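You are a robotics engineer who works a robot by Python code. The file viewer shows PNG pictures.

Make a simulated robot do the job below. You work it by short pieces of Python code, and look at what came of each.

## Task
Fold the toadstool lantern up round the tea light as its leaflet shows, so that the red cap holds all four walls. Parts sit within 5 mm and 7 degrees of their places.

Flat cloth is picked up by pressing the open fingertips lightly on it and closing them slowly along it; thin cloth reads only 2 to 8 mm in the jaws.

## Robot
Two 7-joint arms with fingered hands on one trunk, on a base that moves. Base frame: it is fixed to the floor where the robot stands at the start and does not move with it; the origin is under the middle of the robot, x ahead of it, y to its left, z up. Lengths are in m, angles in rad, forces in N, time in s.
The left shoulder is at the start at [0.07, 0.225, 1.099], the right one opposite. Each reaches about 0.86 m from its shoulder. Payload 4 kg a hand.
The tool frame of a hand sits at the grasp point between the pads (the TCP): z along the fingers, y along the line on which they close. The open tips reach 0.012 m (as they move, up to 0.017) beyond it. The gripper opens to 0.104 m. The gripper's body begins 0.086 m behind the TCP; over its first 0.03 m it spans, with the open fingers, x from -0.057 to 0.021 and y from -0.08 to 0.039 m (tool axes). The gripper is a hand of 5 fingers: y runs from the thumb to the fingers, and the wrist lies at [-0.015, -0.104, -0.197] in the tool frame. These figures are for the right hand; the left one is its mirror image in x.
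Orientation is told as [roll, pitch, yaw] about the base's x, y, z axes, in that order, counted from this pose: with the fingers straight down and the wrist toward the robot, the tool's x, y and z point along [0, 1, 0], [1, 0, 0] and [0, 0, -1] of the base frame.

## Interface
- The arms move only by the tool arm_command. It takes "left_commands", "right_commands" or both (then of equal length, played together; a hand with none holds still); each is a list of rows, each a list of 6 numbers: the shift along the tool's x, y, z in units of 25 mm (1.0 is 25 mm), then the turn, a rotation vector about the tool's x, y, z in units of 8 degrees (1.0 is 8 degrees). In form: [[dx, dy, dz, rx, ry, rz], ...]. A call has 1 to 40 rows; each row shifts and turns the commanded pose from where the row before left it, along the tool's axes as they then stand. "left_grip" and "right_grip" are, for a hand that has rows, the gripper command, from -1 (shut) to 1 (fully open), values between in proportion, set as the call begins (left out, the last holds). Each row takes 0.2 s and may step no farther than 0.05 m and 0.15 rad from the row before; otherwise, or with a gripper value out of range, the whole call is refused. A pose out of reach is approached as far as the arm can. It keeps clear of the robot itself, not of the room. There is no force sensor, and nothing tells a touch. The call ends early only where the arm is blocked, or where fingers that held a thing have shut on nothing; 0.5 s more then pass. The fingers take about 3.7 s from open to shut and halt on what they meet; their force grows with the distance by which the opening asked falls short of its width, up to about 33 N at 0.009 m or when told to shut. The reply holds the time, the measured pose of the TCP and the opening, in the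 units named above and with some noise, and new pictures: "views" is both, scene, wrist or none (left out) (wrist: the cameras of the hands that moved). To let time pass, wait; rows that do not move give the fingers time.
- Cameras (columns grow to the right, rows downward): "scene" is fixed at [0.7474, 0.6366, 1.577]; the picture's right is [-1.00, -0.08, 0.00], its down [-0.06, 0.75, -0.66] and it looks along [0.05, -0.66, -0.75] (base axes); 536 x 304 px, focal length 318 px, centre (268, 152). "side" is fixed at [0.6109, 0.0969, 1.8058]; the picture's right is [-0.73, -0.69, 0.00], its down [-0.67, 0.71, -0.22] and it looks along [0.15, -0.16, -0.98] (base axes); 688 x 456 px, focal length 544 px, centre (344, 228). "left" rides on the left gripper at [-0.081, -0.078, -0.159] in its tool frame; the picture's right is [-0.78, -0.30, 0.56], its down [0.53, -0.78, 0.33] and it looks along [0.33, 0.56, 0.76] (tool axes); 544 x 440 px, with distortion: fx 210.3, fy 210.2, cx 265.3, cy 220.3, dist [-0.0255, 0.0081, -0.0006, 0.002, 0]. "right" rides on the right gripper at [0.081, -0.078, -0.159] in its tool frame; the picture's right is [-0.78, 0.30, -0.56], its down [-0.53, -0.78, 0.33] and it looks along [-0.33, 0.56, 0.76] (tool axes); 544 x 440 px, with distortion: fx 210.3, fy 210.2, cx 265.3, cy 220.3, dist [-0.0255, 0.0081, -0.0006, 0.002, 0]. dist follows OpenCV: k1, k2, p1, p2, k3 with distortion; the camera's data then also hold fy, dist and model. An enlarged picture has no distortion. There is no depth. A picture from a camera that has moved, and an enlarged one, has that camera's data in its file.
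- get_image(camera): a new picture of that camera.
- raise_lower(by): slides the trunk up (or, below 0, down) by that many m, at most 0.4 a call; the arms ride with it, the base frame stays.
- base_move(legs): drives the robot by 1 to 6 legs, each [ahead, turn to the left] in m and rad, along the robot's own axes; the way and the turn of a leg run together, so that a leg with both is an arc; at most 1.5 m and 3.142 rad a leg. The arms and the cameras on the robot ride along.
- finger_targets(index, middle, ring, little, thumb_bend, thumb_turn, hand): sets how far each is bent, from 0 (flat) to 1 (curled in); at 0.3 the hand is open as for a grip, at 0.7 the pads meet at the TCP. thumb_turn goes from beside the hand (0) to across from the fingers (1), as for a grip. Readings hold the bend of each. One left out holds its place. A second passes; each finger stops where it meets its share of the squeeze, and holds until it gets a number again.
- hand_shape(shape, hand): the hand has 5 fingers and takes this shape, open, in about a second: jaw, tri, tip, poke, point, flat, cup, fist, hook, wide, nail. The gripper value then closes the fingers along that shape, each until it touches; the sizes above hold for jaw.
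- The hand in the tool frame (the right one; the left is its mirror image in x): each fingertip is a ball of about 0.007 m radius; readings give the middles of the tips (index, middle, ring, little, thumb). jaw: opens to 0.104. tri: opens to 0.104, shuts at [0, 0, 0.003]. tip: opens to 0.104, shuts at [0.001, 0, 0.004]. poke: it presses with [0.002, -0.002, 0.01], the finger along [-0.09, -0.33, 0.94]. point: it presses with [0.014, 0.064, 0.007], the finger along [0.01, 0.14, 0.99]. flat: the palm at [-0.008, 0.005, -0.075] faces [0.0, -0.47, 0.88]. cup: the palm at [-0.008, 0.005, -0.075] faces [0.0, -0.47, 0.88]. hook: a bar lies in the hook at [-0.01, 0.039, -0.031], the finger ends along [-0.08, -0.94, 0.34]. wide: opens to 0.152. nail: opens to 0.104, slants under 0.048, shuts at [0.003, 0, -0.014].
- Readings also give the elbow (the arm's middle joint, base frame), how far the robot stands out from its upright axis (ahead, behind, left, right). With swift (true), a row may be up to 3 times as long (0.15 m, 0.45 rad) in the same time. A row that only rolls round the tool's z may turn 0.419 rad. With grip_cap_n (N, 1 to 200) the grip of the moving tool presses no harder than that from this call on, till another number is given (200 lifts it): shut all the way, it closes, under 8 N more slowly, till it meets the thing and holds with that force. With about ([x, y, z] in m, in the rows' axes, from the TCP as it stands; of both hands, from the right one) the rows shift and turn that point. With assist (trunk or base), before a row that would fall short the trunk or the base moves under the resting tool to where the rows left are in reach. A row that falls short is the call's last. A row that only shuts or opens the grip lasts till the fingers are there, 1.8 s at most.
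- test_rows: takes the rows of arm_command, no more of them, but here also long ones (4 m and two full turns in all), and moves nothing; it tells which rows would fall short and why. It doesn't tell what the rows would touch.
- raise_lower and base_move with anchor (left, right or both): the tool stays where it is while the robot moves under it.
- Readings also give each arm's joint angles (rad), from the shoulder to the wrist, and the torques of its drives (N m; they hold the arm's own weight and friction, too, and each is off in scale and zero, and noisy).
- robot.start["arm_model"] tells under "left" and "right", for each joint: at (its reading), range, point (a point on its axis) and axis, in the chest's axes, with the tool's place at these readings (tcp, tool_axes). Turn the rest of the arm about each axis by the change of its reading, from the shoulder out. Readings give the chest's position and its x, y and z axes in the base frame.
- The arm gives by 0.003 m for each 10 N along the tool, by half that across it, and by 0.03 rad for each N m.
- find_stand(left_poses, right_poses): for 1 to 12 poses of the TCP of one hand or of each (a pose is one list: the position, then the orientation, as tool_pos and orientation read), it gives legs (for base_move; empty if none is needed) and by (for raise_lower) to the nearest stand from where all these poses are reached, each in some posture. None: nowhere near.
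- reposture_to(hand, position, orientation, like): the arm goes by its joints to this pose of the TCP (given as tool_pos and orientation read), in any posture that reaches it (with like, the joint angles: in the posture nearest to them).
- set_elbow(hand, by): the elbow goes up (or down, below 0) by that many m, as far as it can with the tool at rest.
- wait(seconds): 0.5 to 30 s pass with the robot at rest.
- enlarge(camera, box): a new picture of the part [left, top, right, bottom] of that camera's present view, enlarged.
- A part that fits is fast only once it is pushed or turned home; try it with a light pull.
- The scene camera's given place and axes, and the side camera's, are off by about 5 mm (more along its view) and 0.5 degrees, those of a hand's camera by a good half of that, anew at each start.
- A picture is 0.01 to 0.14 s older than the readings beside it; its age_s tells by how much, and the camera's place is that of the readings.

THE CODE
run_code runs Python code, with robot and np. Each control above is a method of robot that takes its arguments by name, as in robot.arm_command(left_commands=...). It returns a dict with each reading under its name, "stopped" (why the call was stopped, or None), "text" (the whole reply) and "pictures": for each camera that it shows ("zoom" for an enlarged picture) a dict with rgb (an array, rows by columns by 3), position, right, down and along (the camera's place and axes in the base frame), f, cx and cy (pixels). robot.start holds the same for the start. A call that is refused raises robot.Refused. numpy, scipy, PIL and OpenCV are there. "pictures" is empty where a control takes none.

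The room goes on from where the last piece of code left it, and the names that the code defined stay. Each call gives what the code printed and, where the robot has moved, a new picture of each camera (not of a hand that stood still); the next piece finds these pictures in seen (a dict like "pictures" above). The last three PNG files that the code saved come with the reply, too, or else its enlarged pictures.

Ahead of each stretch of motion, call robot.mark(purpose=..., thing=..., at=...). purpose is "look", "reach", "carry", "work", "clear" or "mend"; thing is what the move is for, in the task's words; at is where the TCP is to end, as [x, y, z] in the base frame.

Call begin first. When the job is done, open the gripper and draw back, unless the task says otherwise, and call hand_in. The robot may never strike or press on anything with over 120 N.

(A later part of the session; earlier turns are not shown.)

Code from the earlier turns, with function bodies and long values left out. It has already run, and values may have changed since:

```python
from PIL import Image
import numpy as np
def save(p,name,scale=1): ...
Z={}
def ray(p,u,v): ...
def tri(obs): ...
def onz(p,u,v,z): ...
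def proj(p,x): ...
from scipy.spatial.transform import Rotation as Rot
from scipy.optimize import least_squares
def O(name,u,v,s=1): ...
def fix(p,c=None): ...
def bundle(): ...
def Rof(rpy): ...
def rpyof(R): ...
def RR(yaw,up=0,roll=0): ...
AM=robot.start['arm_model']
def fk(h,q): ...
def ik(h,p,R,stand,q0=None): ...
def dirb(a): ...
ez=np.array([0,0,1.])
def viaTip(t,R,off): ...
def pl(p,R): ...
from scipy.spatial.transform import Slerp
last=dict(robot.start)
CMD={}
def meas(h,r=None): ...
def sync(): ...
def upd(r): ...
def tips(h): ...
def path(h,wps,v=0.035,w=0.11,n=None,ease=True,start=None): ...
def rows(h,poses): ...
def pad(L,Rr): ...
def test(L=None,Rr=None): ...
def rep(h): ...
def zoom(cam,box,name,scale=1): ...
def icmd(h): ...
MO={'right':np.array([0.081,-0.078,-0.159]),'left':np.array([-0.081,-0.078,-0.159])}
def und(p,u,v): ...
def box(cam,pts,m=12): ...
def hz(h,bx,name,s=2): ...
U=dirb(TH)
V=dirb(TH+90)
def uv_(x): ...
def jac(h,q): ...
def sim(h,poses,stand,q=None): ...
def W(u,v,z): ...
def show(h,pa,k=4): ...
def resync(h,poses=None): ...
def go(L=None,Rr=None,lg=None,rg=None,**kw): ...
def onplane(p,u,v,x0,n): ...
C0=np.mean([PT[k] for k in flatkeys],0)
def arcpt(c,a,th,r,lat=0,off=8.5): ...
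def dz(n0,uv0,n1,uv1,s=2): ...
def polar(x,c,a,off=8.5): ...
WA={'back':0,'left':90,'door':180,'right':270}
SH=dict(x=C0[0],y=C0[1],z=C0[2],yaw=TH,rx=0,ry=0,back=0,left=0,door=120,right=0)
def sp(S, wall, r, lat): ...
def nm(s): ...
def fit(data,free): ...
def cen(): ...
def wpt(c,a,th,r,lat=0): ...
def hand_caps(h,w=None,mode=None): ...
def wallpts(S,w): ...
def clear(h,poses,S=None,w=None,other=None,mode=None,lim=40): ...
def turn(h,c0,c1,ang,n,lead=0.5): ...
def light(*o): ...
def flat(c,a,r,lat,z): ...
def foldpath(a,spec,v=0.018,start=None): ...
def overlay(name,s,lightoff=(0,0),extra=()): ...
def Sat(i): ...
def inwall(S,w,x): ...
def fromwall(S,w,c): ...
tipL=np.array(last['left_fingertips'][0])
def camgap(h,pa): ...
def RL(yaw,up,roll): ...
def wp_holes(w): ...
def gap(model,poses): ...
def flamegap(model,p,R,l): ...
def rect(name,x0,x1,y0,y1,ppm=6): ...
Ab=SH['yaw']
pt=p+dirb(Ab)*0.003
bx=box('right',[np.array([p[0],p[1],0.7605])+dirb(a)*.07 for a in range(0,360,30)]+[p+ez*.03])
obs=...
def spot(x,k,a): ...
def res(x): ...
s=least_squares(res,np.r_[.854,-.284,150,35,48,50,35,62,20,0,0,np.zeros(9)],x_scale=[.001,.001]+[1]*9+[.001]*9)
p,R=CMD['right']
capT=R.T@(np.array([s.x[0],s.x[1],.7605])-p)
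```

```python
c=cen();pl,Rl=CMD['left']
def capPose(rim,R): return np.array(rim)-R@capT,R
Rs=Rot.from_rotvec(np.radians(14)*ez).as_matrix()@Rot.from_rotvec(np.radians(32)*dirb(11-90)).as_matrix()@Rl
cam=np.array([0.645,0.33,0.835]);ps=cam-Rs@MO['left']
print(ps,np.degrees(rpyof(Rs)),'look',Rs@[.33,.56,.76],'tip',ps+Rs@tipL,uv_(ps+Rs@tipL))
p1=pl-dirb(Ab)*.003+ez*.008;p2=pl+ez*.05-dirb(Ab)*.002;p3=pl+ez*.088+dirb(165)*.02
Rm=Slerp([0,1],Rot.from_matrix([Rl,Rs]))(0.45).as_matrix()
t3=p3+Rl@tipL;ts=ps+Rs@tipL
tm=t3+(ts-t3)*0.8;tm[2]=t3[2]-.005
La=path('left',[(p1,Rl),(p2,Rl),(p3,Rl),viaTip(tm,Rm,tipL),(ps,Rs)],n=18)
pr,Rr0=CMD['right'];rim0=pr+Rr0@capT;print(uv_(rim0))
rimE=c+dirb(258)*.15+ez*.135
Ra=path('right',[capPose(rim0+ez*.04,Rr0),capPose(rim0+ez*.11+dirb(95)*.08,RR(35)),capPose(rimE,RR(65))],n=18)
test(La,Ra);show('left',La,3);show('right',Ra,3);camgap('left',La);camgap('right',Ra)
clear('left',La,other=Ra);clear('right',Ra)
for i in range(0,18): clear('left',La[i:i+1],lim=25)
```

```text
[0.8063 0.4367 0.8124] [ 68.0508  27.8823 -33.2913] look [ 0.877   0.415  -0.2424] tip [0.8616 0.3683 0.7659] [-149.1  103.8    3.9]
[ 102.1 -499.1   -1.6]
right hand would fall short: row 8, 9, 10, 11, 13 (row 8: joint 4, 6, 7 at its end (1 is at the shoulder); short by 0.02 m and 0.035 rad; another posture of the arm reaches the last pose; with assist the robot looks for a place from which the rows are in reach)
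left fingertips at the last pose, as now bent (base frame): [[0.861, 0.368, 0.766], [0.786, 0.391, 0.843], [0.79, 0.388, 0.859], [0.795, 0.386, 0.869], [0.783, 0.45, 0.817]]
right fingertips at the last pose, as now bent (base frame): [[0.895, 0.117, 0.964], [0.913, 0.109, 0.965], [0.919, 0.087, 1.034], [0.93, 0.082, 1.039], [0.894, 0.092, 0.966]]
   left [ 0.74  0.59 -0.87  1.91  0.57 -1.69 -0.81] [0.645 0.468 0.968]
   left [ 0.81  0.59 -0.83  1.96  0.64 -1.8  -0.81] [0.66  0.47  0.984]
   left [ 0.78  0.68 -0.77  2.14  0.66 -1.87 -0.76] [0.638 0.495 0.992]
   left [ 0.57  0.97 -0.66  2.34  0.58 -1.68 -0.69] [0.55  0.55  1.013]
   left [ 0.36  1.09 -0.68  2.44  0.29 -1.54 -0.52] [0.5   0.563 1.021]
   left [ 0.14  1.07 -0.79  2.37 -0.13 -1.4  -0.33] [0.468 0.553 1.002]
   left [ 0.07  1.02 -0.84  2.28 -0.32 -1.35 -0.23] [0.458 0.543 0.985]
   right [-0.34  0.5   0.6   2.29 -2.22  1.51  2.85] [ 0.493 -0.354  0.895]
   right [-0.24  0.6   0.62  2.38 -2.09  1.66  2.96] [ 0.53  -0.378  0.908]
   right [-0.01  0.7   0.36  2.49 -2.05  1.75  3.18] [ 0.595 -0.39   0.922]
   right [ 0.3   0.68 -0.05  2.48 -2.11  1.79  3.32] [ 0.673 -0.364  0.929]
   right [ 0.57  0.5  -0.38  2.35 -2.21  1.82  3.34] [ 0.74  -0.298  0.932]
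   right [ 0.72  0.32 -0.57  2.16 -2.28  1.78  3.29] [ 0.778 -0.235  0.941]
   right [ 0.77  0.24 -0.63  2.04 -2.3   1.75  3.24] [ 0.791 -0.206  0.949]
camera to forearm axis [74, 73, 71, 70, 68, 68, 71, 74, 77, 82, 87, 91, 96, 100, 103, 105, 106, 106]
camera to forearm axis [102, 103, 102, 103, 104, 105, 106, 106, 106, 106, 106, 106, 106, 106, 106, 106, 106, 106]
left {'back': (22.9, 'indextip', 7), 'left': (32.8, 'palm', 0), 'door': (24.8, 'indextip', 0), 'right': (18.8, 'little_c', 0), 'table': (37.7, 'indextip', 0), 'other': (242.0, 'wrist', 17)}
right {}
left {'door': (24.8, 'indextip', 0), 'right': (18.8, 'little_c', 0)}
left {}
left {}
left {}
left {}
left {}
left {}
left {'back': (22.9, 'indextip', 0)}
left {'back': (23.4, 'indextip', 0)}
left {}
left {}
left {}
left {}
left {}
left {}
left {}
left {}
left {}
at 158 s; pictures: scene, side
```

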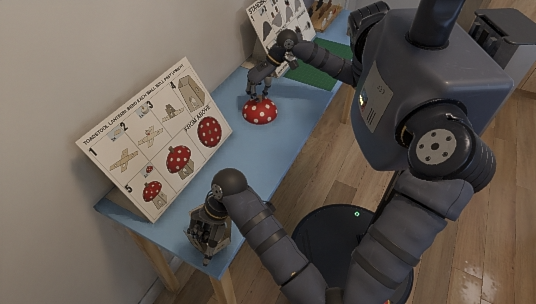

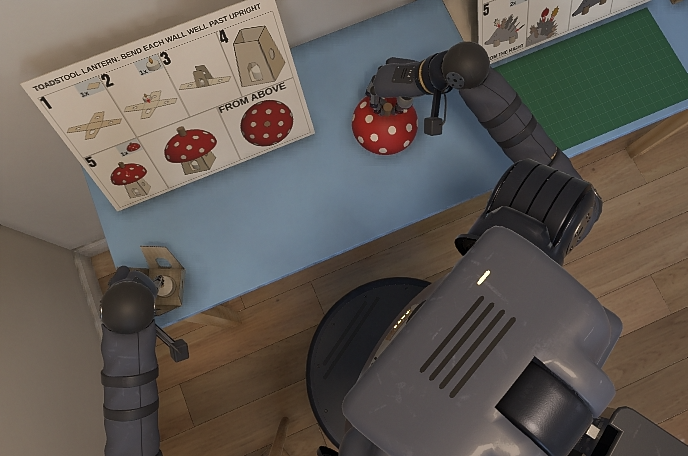

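```python
print(np.round(AM['right']['range'],2))
for y0,y1,y2 in [(15,-10,-17),(22,-5,-17),(25,25,25),(25,50,73),(20,40,73)]:
    Ra=path('right',[capPose(rim0+ez*.035,Rr0),capPose(rim0+ez*.09+dirb(90)*.09,RR(y0)),capPose(c+dirb(258)*.15+ez*.125,RR(y1)),capPose(c+ez*.11,RR(y2)),capPose(c+ez*.065,RR(y2))],n=28)
    print('---',y0,y1,y2);print(robot.test_rows(right_commands=rows('right',Ra))['text'].split('\n')[0]);show('right',Ra,5);camgap('right',Ra)
```

```text
[[-1.15  2.97]
 [-0.4   2.57]
 [-2.57  2.57]
 [ 0.03  2.51]
 [-2.86  2.86]
 [-2.01  2.01]
 [-3.    3.  ]]
--- 15 -10 -17
right hand would fall short: row 7, 8, 9, 10, 11, 12, 13, 14, 15, 16, 17, 18, 19, 20, 21, 22, 23, 24 (row 7: joint 4, 7 at its end (1 is at the shoulder); short by 0.02 m and 0.035 rad; the last pose is in reach with the trunk moved by -0.15 m; with assist the robot looks for a place from which the rows are in reach)
   right [-0.34  0.49  0.6   2.29 -2.22  1.51  2.84] [ 0.492 -0.353  0.895]
   right [-0.16  0.57  0.45  2.49 -2.32  1.72  3.24] [ 0.548 -0.364  0.897]
   right [ 0.3   0.46 -0.25  2.57 -2.78  2.08  3.76] [ 0.674 -0.299  0.89 ]
   right [ 0.63  0.09 -0.73  2.25 -3.19  2.28  4.03] [ 0.753 -0.161  0.912]
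   right [ 0.79 -0.26 -0.87  1.69 -3.35  2.17  4.25] [ 0.76  -0.041  0.957]
   right [ 0.84 -0.43 -0.88  1.33 -3.39  2.03  4.38] [0.747 0.008 0.983]
   right [ 0.79 -0.4  -0.91  1.31 -3.4   1.96  4.41] [0.739 0.    0.968]
camera to forearm axis [102, 102, 103, 104, 106, 106, 106, 106, 106, 106, 106, 106, 106, 106, 106, 106, 106, 106, 106, 106, 106, 106, 106, 106, 106, 106, 106, 106]
--- 22 -5 -17
right hand would fall short: row 7, 8, 9, 10, 11, 12, 13, 14, 15, 16, 17, 18, 19, 20, 21, 22, 23, 24 (row 7: joint 4, 7 at its end (1 is at the shoulder); short by 0.004 m and 0.0 rad; the last pose is in reach with the trunk moved by -0.15 m; with assist the robot looks for a place from which the rows are in reach)
   right [-0.34  0.49  0.6   2.29 -2.22  1.51  2.84] [ 0.492 -0.353  0.895]
   right [-0.17  0.59  0.47  2.47 -2.25  1.7   3.17] [ 0.548 -0.369  0.9  ]
   right [ 0.29  0.5  -0.21  2.57 -2.67  2.02  3.69] [ 0.67  -0.312  0.895]
   right [ 0.63  0.13 -0.72  2.27 -3.11  2.23  3.99] [ 0.755 -0.172  0.913]
   right [ 0.8  -0.24 -0.87  1.71 -3.31  2.16  4.23] [ 0.764 -0.047  0.957]
   right [ 0.85 -0.42 -0.89  1.33 -3.37  2.03  4.39] [0.75  0.007 0.984]
   right [ 0.8  -0.4  -0.92  1.31 -3.38  1.96  4.43] [ 0.742 -0.001  0.969]
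camera to forearm axis [102, 102, 103, 104, 105, 106, 106, 106, 106, 106, 106, 106, 106, 106, 106, 106, 106, 106, 106, 106, 106, 106, 106, 106, 106, 106, 106, 106]
--- 25 25 25
right hand would fall short: row 8, 9, 10, 11, 12, 13, 14, 15, 16, 18, 19, 20, 21, 22, 23, 24 (row 8: joint 4, 6, 7 at its end (1 is at the shoulder); short by 0.018 m and 0.0 rad; the last pose is in reach with the trunk moved by 0.1 m; with assist the robot looks for a place from which the rows are in reach)
   right [-0.34  0.49  0.6   2.29 -2.22  1.51  2.84] [ 0.492 -0.353  0.895]
   right [-0.17  0.59  0.48  2.46 -2.22  1.7   3.14] [ 0.548 -0.371  0.902]
   right [ 0.26  0.54 -0.12  2.54 -2.49  1.91  3.54] [ 0.662 -0.329  0.9  ]
   right [ 0.61  0.23 -0.6   2.31 -2.79  2.03  3.72] [ 0.751 -0.209  0.912]
   right [ 0.78 -0.08 -0.82  1.87 -2.96  1.9   3.81] [ 0.777 -0.099  0.946]
   right [ 0.82 -0.2  -0.88  1.6  -3.01  1.75  3.85] [ 0.773 -0.057  0.961]
   right [ 0.77 -0.18 -0.91  1.58 -3.04  1.67  3.86] [ 0.764 -0.067  0.946]
camera to forearm axis [102, 102, 103, 104, 105, 106, 106, 106, 106, 106, 106, 106, 106, 106, 106, 106, 106, 106, 106, 106, 106, 106, 106, 106, 106, 106, 106, 106]
--- 25 50 73
right hand would fall short: row 8, 9, 10, 11, 12, 13, 15 (row 8: joint 4, 6, 7 at its end (1 is at the shoulder); short by 0.013 m and 0.017 rad; another posture of the arm reaches the last pose; with assist the robot looks for a place from which the rows are in reach)
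   right [-0.34  0.49  0.6   2.29 -2.22  1.51  2.84] [ 0.492 -0.353  0.895]
   right [-0.17  0.59  0.48  2.46 -2.22  1.7   3.14] [ 0.547 -0.371  0.902]
   right [ 0.24  0.57 -0.07  2.51 -2.37  1.86  3.42] [ 0.658 -0.337  0.903]
   right [ 0.6   0.3  -0.51  2.28 -2.52  1.89  3.46] [ 0.75  -0.233  0.916]
   right [ 0.8   0.03 -0.71  1.83 -2.53  1.7   3.29] [ 0.79  -0.133  0.95 ]
   right [ 0.87 -0.09 -0.77  1.52 -2.43  1.52  3.04] [ 0.796 -0.093  0.97 ]
   right [ 0.82 -0.07 -0.79  1.5  -2.46  1.46  3.01] [ 0.786 -0.1    0.955]
camera to forearm axis [102, 102, 103, 104, 105, 106, 106, 106, 106, 106, 106, 106, 106, 106, 106, 106, 106, 106, 106, 106, 106, 106, 106, 106, 106, 106, 106, 106]
--- 20 40 73
right hand would fall short: row 7, 8, 9, 10, 11, 12, 13, 15 (row 7: joint 4, 7 at its end (1 is at the shoulder); short by 0.015 m and 0.017 rad; another posture of the arm reaches the last pose; with assist the robot looks for a place from which the rows are in reach)
   right [-0.34  0.49  0.6   2.29 -2.22  1.51  2.85] [ 0.492 -0.353  0.895]
   right [-0.15  0.58  0.44  2.49 -2.29  1.72  3.22] [ 0.552 -0.367  0.899]
   right [ 0.3   0.52 -0.17  2.53 -2.5   1.93  3.53] [ 0.673 -0.318  0.899]
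   right [ 0.63  0.22 -0.59  2.24 -2.67  1.94  3.57] [ 0.757 -0.204  0.916]
   right [ 0.81 -0.01 -0.73  1.8  -2.59  1.7   3.34] [ 0.789 -0.12   0.952]
   right [ 0.88 -0.09 -0.76  1.52 -2.43  1.53  3.04] [ 0.796 -0.092  0.97 ]
   right [ 0.82 -0.07 -0.79  1.5  -2.46  1.46  3.01] [ 0.786 -0.099  0.955]
camera to forearm axis [102, 102, 103, 104, 106, 106, 106, 106, 106, 106, 106, 106, 106, 106, 106, 106, 106, 106, 106, 106, 106, 106, 106, 106, 106, 106, 106, 106]
at 158 s; pictures: scene, side
```

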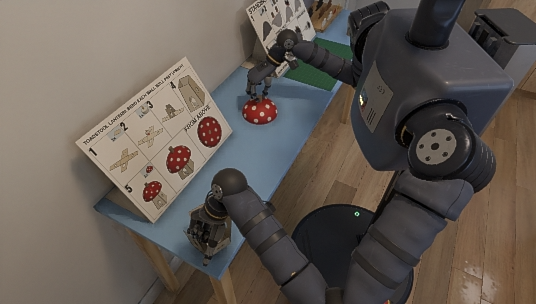

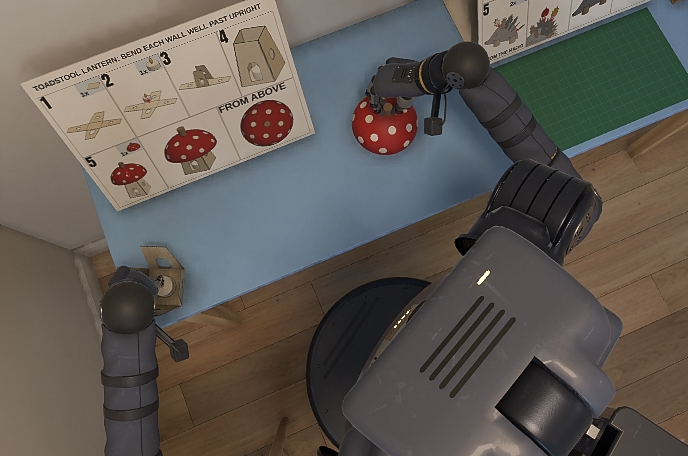

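```python
for y0,y1,y2,h1 in [(45,73,73,.05),(55,80,73,.05),(55,90,73,.07),(62,85,73,.09)]:
    Ra=path('right',[capPose(rim0+ez*.015,RR(27)),capPose(rim0+ez*h1+dirb(90)*.06,RR(y0)),capPose(c+dirb(258)*.25+ez*.115,RR(y1)),capPose(c+ez*.11,RR(y2)),capPose(c+ez*.065,RR(y2))],n=28)
    print('---',y0,y1,y2);print(robot.test_rows(right_commands=rows('right',Ra))['text'].split('\n')[0]);show('right',Ra,4)
print(last['text'])
```

```text
--- 45 73 73
every row is in reach
   right [-0.34  0.5   0.6   2.28 -2.19  1.51  2.82] [ 0.493 -0.356  0.896]
   right [-0.26  0.6   0.53  2.31 -2.06  1.58  2.78] [ 0.524 -0.376  0.906]
   right [-0.02  0.67  0.25  2.36 -2.01  1.66  2.87] [ 0.592 -0.381  0.913]
   right [ 0.42  0.57 -0.21  2.3  -2.04  1.76  3.01] [ 0.703 -0.327  0.92 ]
   right [ 0.67  0.3  -0.53  2.08 -2.21  1.75  3.04] [ 0.767 -0.23   0.93 ]
   right [ 0.83  0.01 -0.72  1.71 -2.38  1.62  3.06] [ 0.795 -0.128  0.958]
   right [ 0.89 -0.1  -0.76  1.53 -2.43  1.55  3.05] [ 0.799 -0.09   0.975]
   right [ 0.82 -0.07 -0.79  1.5  -2.46  1.46  3.01] [ 0.786 -0.1    0.955]
--- 55 80 73
every row is in reach
   right [-0.34  0.5   0.6   2.28 -2.19  1.51  2.82] [ 0.493 -0.356  0.897]
   right [-0.29  0.6   0.57  2.26 -2.01  1.57  2.7 ] [ 0.518 -0.38   0.91 ]
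   right [-0.13  0.7   0.38  2.27 -1.89  1.63  2.65] [ 0.566 -0.393  0.92 ]
   right [ 0.33  0.66 -0.11  2.28 -1.92  1.71  2.86] [ 0.678 -0.359  0.927]
   right [ 0.65  0.38 -0.49  2.09 -2.08  1.74  2.94] [ 0.764 -0.256  0.934]
   right [ 0.83  0.05 -0.71  1.74 -2.32  1.63  3.03] [ 0.798 -0.141  0.959]
   right [ 0.9  -0.09 -0.77  1.53 -2.41  1.54  3.06] [ 0.802 -0.093  0.977]
   right [ 0.83 -0.06 -0.8   1.5  -2.44  1.45  3.02] [ 0.788 -0.102  0.957]
--- 55 90 73
right hand would fall short: row 23 (row 23: the arm would meet the other arm; short by 0.005 m and 0.0 rad; another posture of the arm reaches the last pose; with assist the robot looks for a place from which the rows are in reach)
   right [-0.34  0.5   0.6   2.28 -2.19  1.51  2.82] [ 0.493 -0.356  0.897]
   right [-0.27  0.62  0.58  2.27 -1.99  1.6   2.73] [ 0.524 -0.384  0.913]
   right [-0.09  0.73  0.39  2.28 -1.84  1.66  2.68] [ 0.578 -0.4    0.928]
   right [ 0.38  0.69 -0.14  2.24 -1.83  1.71  2.78] [ 0.69  -0.363  0.938]
   right [ 0.69  0.39 -0.51  2.03 -1.97  1.73  2.81] [ 0.772 -0.257  0.942]
   right [ 0.86  0.06 -0.72  1.71 -2.26  1.61  2.97] [ 0.803 -0.143  0.964]
   right [ 0.91 -0.08 -0.78  1.53 -2.4   1.53  3.06] [ 0.804 -0.095  0.98 ]
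   right [ 0.84 -0.05 -0.82  1.5  -2.43  1.44  3.03] [ 0.791 -0.104  0.959]
--- 62 85 73
every row is in reach
   right [-0.34  0.51  0.6   2.28 -2.19  1.51  2.82] [ 0.493 -0.356  0.897]
   right [-0.26  0.64  0.61  2.27 -1.95  1.62  2.72] [ 0.528 -0.389  0.917]
   right [-0.09  0.77  0.44  2.24 -1.75  1.69  2.62] [ 0.58  -0.411  0.939]
   right [ 0.31  0.76 -0.05  2.26 -1.78  1.68  2.78] [ 0.672 -0.385  0.946]
   right [ 0.67  0.44 -0.5   2.09 -1.97  1.71  2.87] [ 0.765 -0.276  0.943]
   right [ 0.85  0.09 -0.73  1.74 -2.26  1.61  3.01] [ 0.803 -0.153  0.963]
   right [ 0.92 -0.07 -0.8   1.53 -2.38  1.52  3.07] [ 0.807 -0.098  0.982]
   right [ 0.85 -0.04 -0.83  1.5  -2.42  1.43  3.04] [ 0.793 -0.107  0.962]
time: 158.3
left_tool_pos: [0.9311, 0.3296, 0.845]
left_orientation: [0.554, 0.7, -1.191]
left_grip_width: 0.1087
left_shape: fingers
left_bend: [0.0, 1.0, 1.0, 1.0, 0.55, 0.95]
left_fingertips: [[-0.012, 0.0963, -0.0239], [0.01, -0.0073, -0.0568], [0.0252, -0.0106, -0.0631], [0.0355, -0.0098, -0.0671], [-0.0075, -0.0256, 0.0012]]
left_joint angles: [0.714, 0.602, -0.876, 1.915, 0.555, -1.667, -0.81]
left_joint torques: [10.85, 1.79, 6.08, 4.35, -0.49, 0.0, 0.02]
left_elbow: [0.6398, 0.4712, 0.9665]
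right_tool_pos: [0.8534, -0.2847, 0.8341]
right_orientation: [-0.006, -0.002, 0.442]
right_grip_width: 0.006
right_shape: tri
right_bend: [0.66, 0.66, 1.0, 1.0, 0.68, 1.0]
right_fingertips: [[0.0105, 0.0113, 0.0048], [-0.0103, 0.012, 0.0044], [-0.0246, -0.0054, -0.065], [-0.0373, -0.0057, -0.0695], [-0.0005, -0.0119, 0.0029]]
right_joint angles: [-0.367, 0.469, 0.581, 2.272, -2.241, 1.466, 2.806]
right_joint torques: [2.5, 8.22, 4.26, 4.67, 0.17, -0.8, -0.04]
right_elbow: [0.4864, -0.345, 0.8945]
left joints allow a turn about the tool's z of: [3.142, -3.142]
trunk travel left (down, up): [-0.665, 0.275]
robot x, y, heading: [0.4411, 0.0349, 0.16]
stands out: [0.565, 0.27, 0.476, 0.469]
chest position: [0.4423, 0.0356, 1.1692]
chest axes: [[0.9876, 0.157, -0.0001], [-0.157, 0.9876, 0.0001], [0.0001, -0.0001, 1.0]]
at 158 s; pictures: scene, side
```

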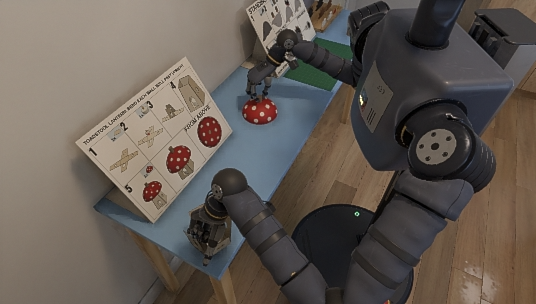

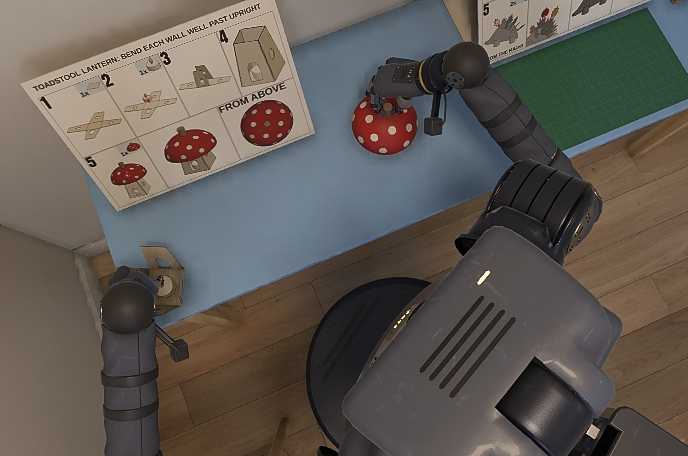

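```python
La=path('left',[(p1,Rl),(p2,Rl),(p3,Rl),viaTip(tm,Rm,tipL),(ps,Rs)],n=16)
t=robot.test_rows(left_commands=rows('left',La))['text'];print(t.split('\n')[0]);clear('left',La)
assert 'every row is in reach' in t
robot.mark(purpose='clear',thing='tea light',at=[float(a) for a in ps])
go(La)
zoom('side',[120,235,200,325],'s47',1.5)
zoom('scene',[170,195,255,270],'c47',2)
bx=box('left',[c+dirb(a)*.065+ez*z for a in range(0,360,45) for z in (0,.09)],6);print(bx)
hz('left',bx,'l47')
```

```text
every row is in reach
left {'back': (23.4, 'indextip', 7), 'left': (33.7, 'palm', 0), 'door': (25.2, 'indextip', 0), 'right': (20.3, 'little_c', 0), 'table': (37.9, 'indextip', 15)}
left [0.8061 0.4342 0.8129] [ 68.1  28.2 -33.1] err mm [-0.2 -2.5  0.5] deg [0.2 0.2 0.1] w 0.1085 
  q [0.133, 1.042, -0.915, 2.286, -0.319, -1.374, -0.197] tq [4.68, 5.58, 4.84, 5.6, -0.9, -0.14, 0.03] el [0.4695, 0.5479, 0.9931] 
  bend [0.0, 1.0, 1.0, 1.0, 0.55, 0.96] tips [[-0.012, 0.0963, -0.0239], [0.01, -0.0073, -0.0568], [0.0252, -0.0106, -0.0631], [0.0355, -0.0098, -0.0671], [-0.0075, -0.0256, 0.0012]]
NOTE ["left joints allow a turn about the tool's z of: [2.793, -3.84]"]
[np.float64(14.841150689614494), np.float64(15.606687562048307), np.float64(204.4898322114561), np.float64(191.96156188395466)]
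at 162 s; pictures: scene, left, side, s47.png, c47.png, l47.png
```

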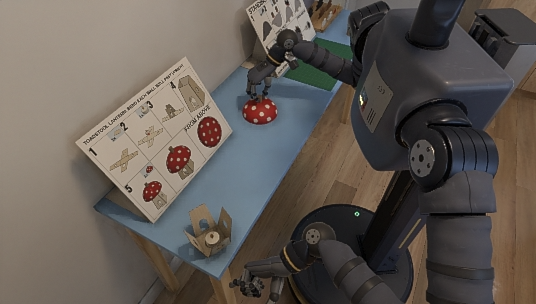

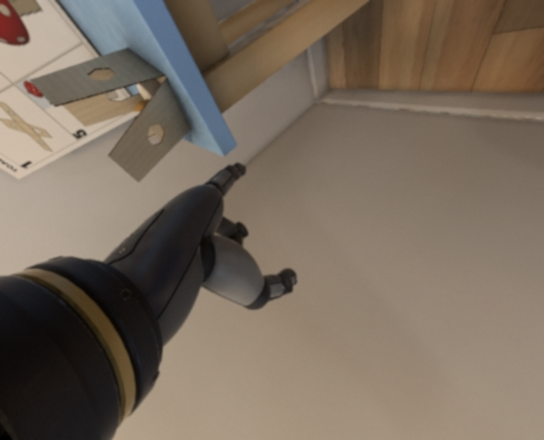

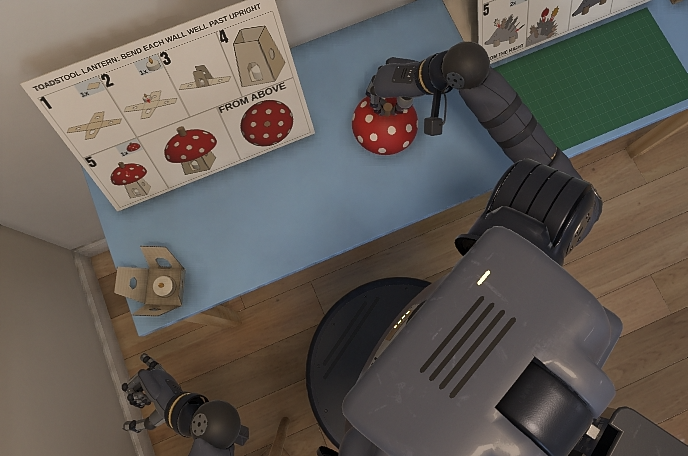

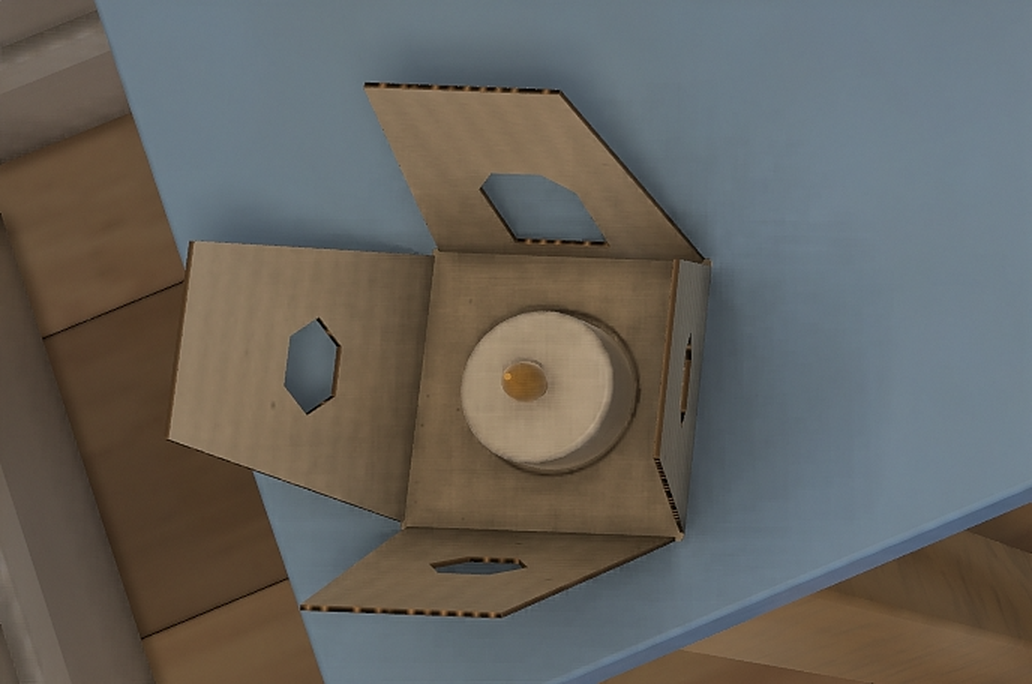

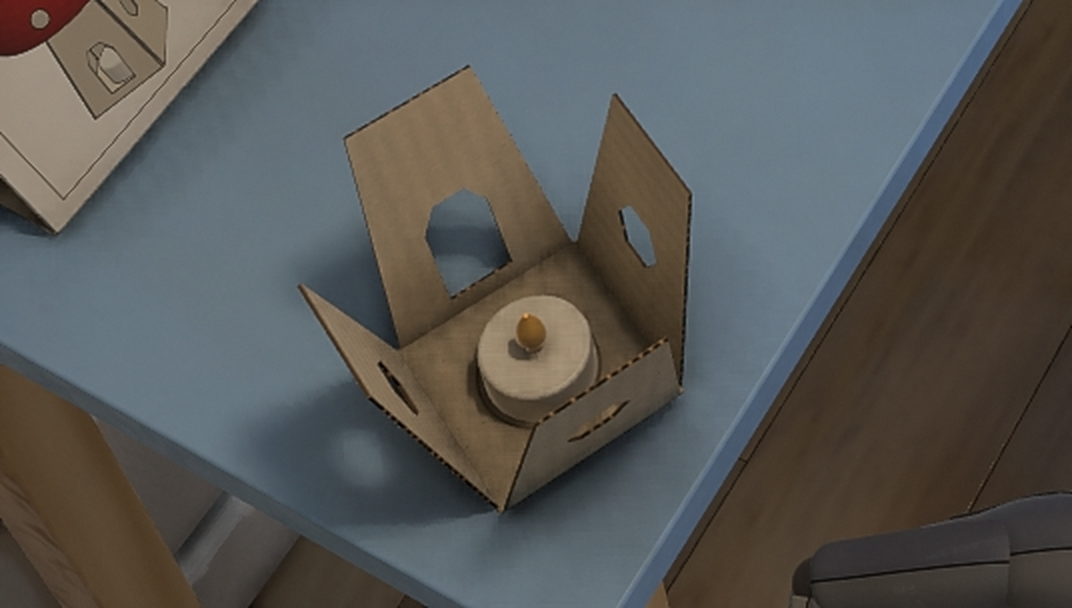

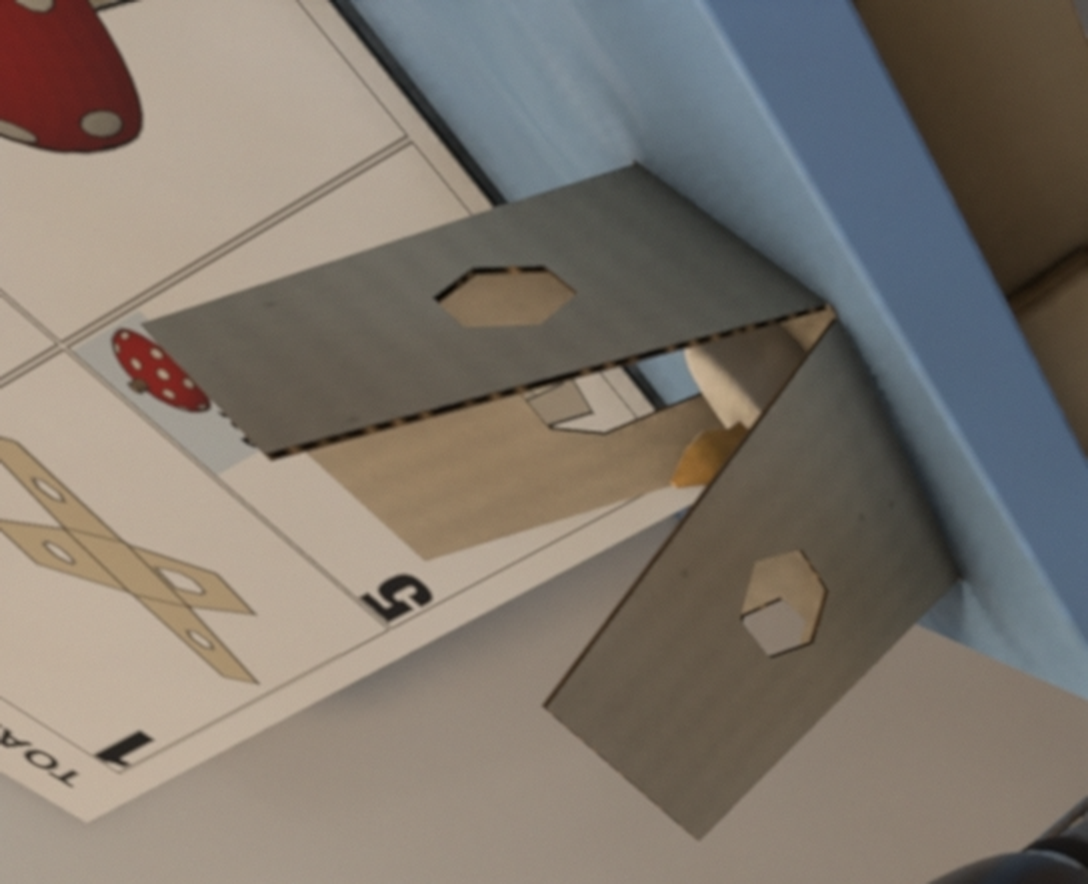

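```python
fit([('s47',1.5,{'doorT+':(365,85),'doorT-':(561,92),'rightT+':(168,438),'rightT-':(191,241),'backT+':(501,615),'backT-':(301,608),'leftT+':(676,259),'leftT-':(657,458),'doorB-':(708,261),'leftB-':(682,537),'backB-':(404,526),'doorB+':(437,251)}),
('c47',2,{'doorT+':(345,139),'doorT-':(469,67),'leftT+':(615,94),'leftT-':(691,195),'backT+':(666,339),'backT-':(536,424),'rightT-':(301,286),'rightT+':(369,399),'backB+':(682,392),'backB-':(503,511)}),
('l47',2,{'leftT+':(144,323),'leftT-':(271,458),'backT+':(544,706),'backT-':(700,840),'doorT+':(428,560),'leftB+':(636,162),'backB-':(960,578)})],['x','y','yaw','back','left','door','right'])
light(('s47',1.5,507,377),('c47',2,526,315))
c=cen();Ab=SH['yaw']
def loc(x):
    d=(np.array(x)-cen())*1000;return np.array([d@dirb(SH['yaw']),d@dirb(SH['yaw']+90),d[2]])
for w in WA:
    for k in('T+','T-'):
        x=loc(sp(SH,*nm(w+k)));print(w+k,x.round(1),np.hypot(*x[:2]).round(1))
pp=dict(robot.get_image(camera='left')['pictures']['left']);pp['cam']='left';q=fix(pp)
for cc in [c+ez*.115,c+ez*.125+dirb(311)*.01,c+ez*.10]:
    print([proj(q,cc+dirb(a)*.068).round().tolist() for a in range(0,360,45)])
```

```text
centre [-37.4  24.6   0. ] {'yaw': 131.2, 'rx': 0, 'ry': 0, 'back': 74.9, 'left': 77.9, 'door': 74.1, 'right': 76.0} rms mm 0.44
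light: to back 0.3 to left 0.5 z 39.9 [0.0002 0.0002]
backT+ [59.7 22.8 91.7] 63.9
backT- [ 59.7 -22.8  91.7] 63.9
leftT+ [-22.8  54.9  92.9] 59.5
leftT- [22.8 54.9 92.9] 59.5
doorT+ [-61.1 -22.8  91.3] 65.2
doorT- [-61.1  22.8  91.3] 65.2
rightT+ [ 22.8 -58.   92.2] 62.3
rightT- [-22.8 -58.   92.2] 62.3
[[88.0, 160.0], [117.0, 188.0], [126.0, 202.0], [101.0, 190.0], [38.0, 141.0], [-16.0, 90.0], [-3.0, 89.0], [44.0, 123.0]]
[[77.0, 160.0], [107.0, 189.0], [114.0, 203.0], [86.0, 191.0], [19.0, 142.0], [-35.0, 91.0], [-19.0, 90.0], [32.0, 123.0]]
[[98.0, 153.0], [127.0, 181.0], [136.0, 193.0], [115.0, 180.0], [56.0, 130.0], [4.0, 79.0], [13.0, 80.0], [56.0, 115.0]]
at 162 s; pictures: none, as the robot has not moved
```

```python
def G(x,y,z): return cen()+(dirb(SH['yaw'])*x+dirb(SH['yaw']+90)*y+ez*z)/1000
YC=72.7
Ra=path('right',[capPose(rim0+ez*.015,RR(27)),capPose(rim0+ez*.06+dirb(95)*.06,RR(52)),capPose(c+dirb(256)*.25+ez*.122,RR(YC)),capPose(G(-2,0,125),RR(YC))],n=24)
t=robot.test_rows(right_commands=rows('right',Ra))['text'];print(t.split('\n')[0]);clear('right',Ra,other=[CMD['left']],lim=120)
gap=[]
for p,R in Ra:
    X=np.array([p+R@capT+dirb(a)*.068 for a in range(0,360,15)]);d=X-C0;u,v,z=d@U,d@V,d[:,2]
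    e=np.stack([(.137-u)*.874+z*.486,v-.061,z-.275,-.36-v],1);gap.append(round(1000*float((np.linalg.norm(np.maximum(e,0),axis=1)).min())))
print(gap, np.abs(rows('right',Ra)).max(0))
assert 'every row is in reach' in t and min(gap)>25
robot.mark(purpose='carry',thing='red cap',at=[float(a) for a in capPose(G(0,0,65),RR(YC))[0]])
go(None,Ra)
hz('left',[0,70,170,230],'l48')
zoom('scene',[165,175,255,265],'c48',2)
hz('right',[149,203,293,349],'r48')
```

```text
every row is in reach
right {'back': (106.8, 'indextip', 23), 'left': (94.1, 'indextip', 20), 'door': (99.9, 'middletip', 20), 'right': (105.2, 'middletip', 23), 'table': (76.8, 'indextip', 0), 'leaflet': (111.8, 'little_c', 7), 'other': (153.0, 'indextip', 23)}
[77, 77, 75, 71, 66, 59, 56, 55, 57, 66, 80, 94, 106, 116, 124, 130, 135, 139, 143, 146, 148, 150, 151, 153] [0.5814 1.4008 0.6019 0.     0.     0.6233]
right [0.931  0.2499 0.9586] [ 0.   0.  72.9] err mm [-1.9  2.3 -1.2] deg [0.  0.  0.2] w 0.0067 
  q [0.869, -0.161, -0.679, 1.532, -2.496, 1.62, 3.011] tq [15.35, -4.22, 4.12, 5.08, -0.01, -0.91, -0.04] el [0.7908, -0.0708, 0.9703] 
  bend [0.67, 0.67, 1.0, 1.0, 0.68, 1.0] tips [[0.009, 0.0099, 0.0039], [-0.0094, 0.0118, 0.0037], [-0.025, -0.0044, -0.0667], [-0.0379, -0.0051, -0.0714], [-0.0001, -0.0131, 0.0034]]
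NOTE ["right joints allow a turn about the tool's z of: [0.0, -1.396]"]
at 167 s; pictures: scene, right, side, l48.png, c48.png, r48.png
```

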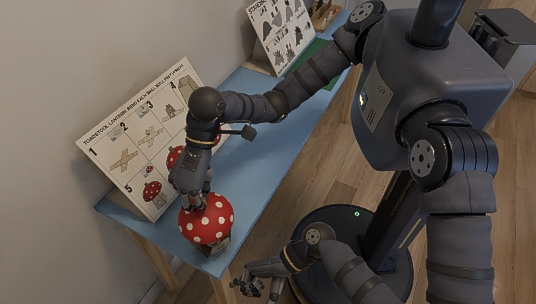

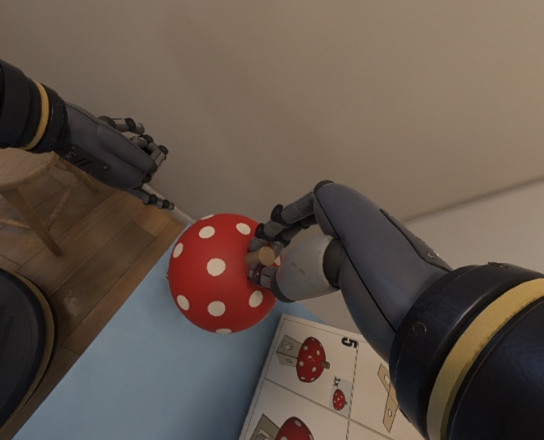

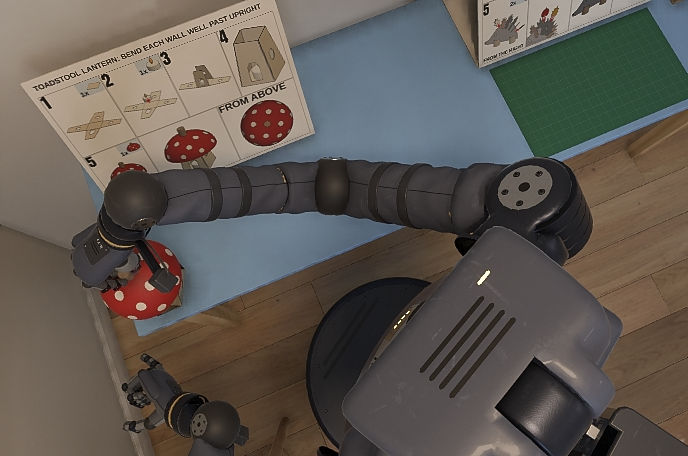

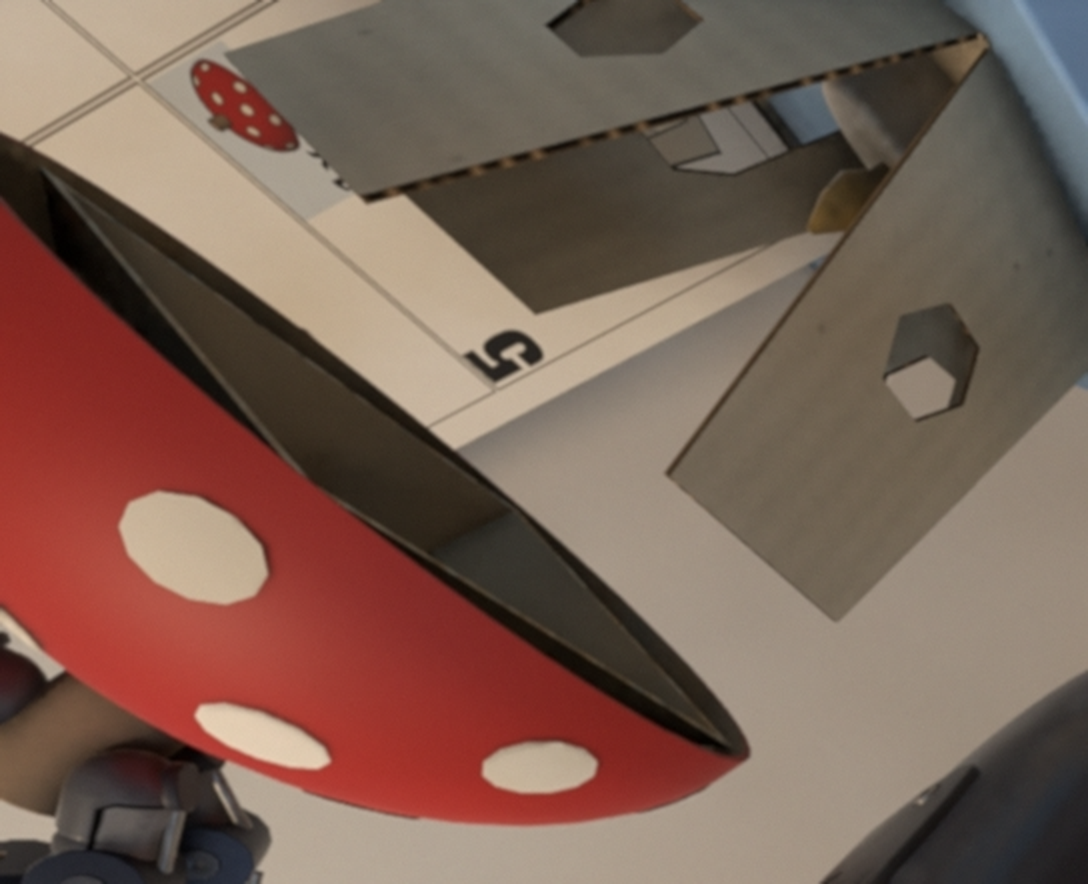

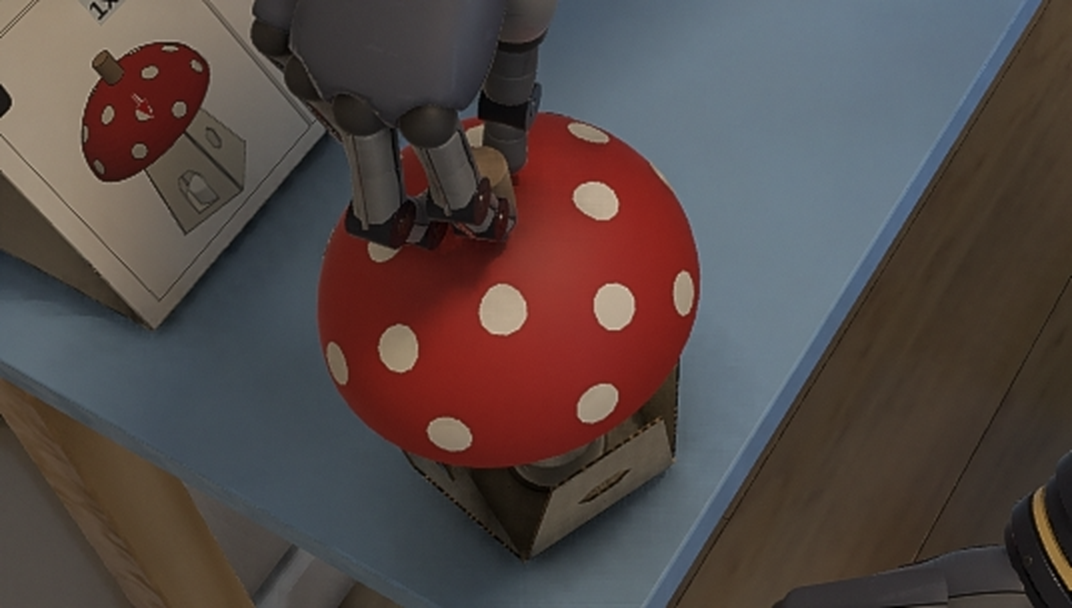

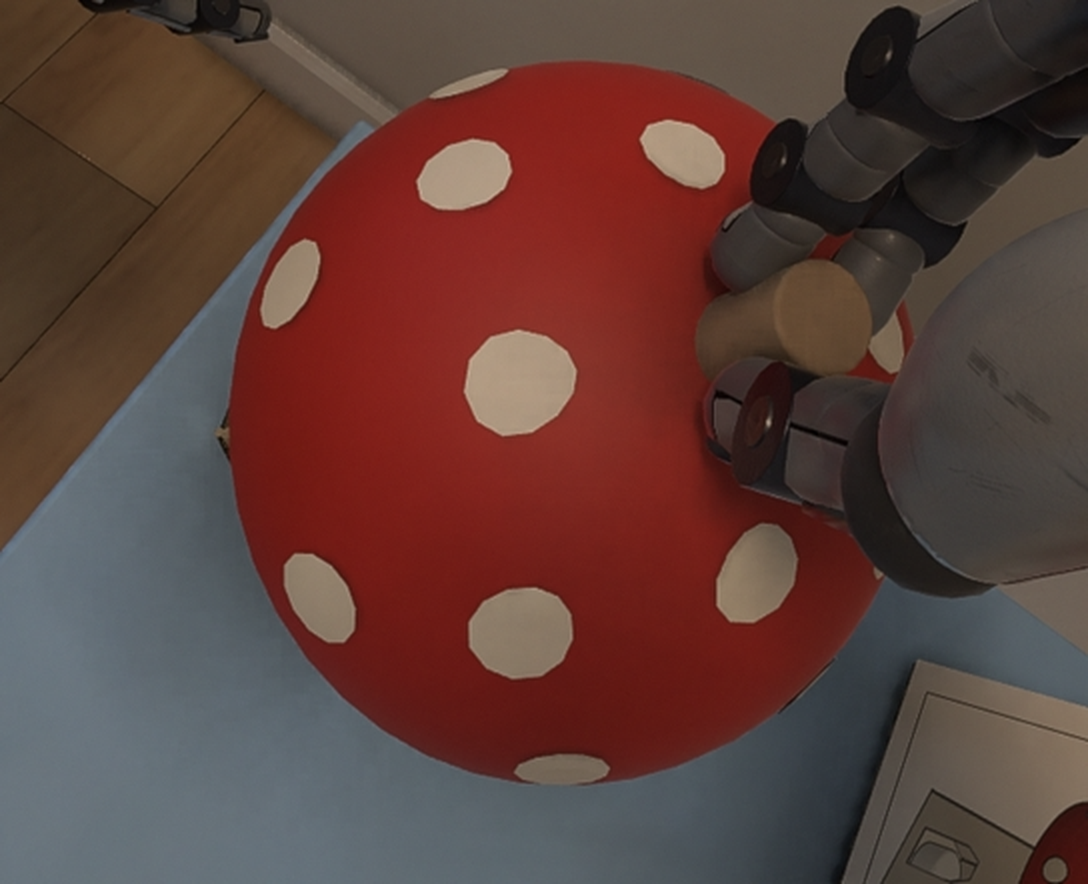

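```python
def bright(name,g=0.55,s=2):
    a=np.asarray(Z[name]['rgb']).astype(float)/255;a=np.clip(a**g*1.15,0,1)*255
    Image.fromarray(a.astype(np.uint8)).resize((a.shape[1]*s,a.shape[0]*s),Image.LANCZOS).save(name+'.png')
hz('left',[0,80,60,150],'l49a');bright('l49a')
hz('left',[50,135,125,210],'l49b');bright('l49b')
hz('left',[0,60,140,230],'l49c');bright('l49c')
q=fix(Z['l48'])
for uv in [(45,168),(515,508),(728,750),(308,480)]:
    print(uv,[loc(onz(q,uv[0]/2,uv[1]/2,c[2]+h)).round(1) for h in (.123,.125)])
```

```text
(45, 168) [array([-41.2,  46.1, 123. ]), array([-53.9,  40.6, 125. ])]
(515, 508) [array([-37.6, -39.5, 123. ]), array([-50.2, -48.9, 125. ])]
(728, 750) [array([ 55.3, -37. , 123. ]), array([ 46.8, -46.3, 125. ])]
(308, 480) [array([ 47.5,  43.9, 123. ]), array([ 38.6,  38.2, 125. ])]
at 167 s; pictures: l49a.png, l49b.png, l49c.png
```

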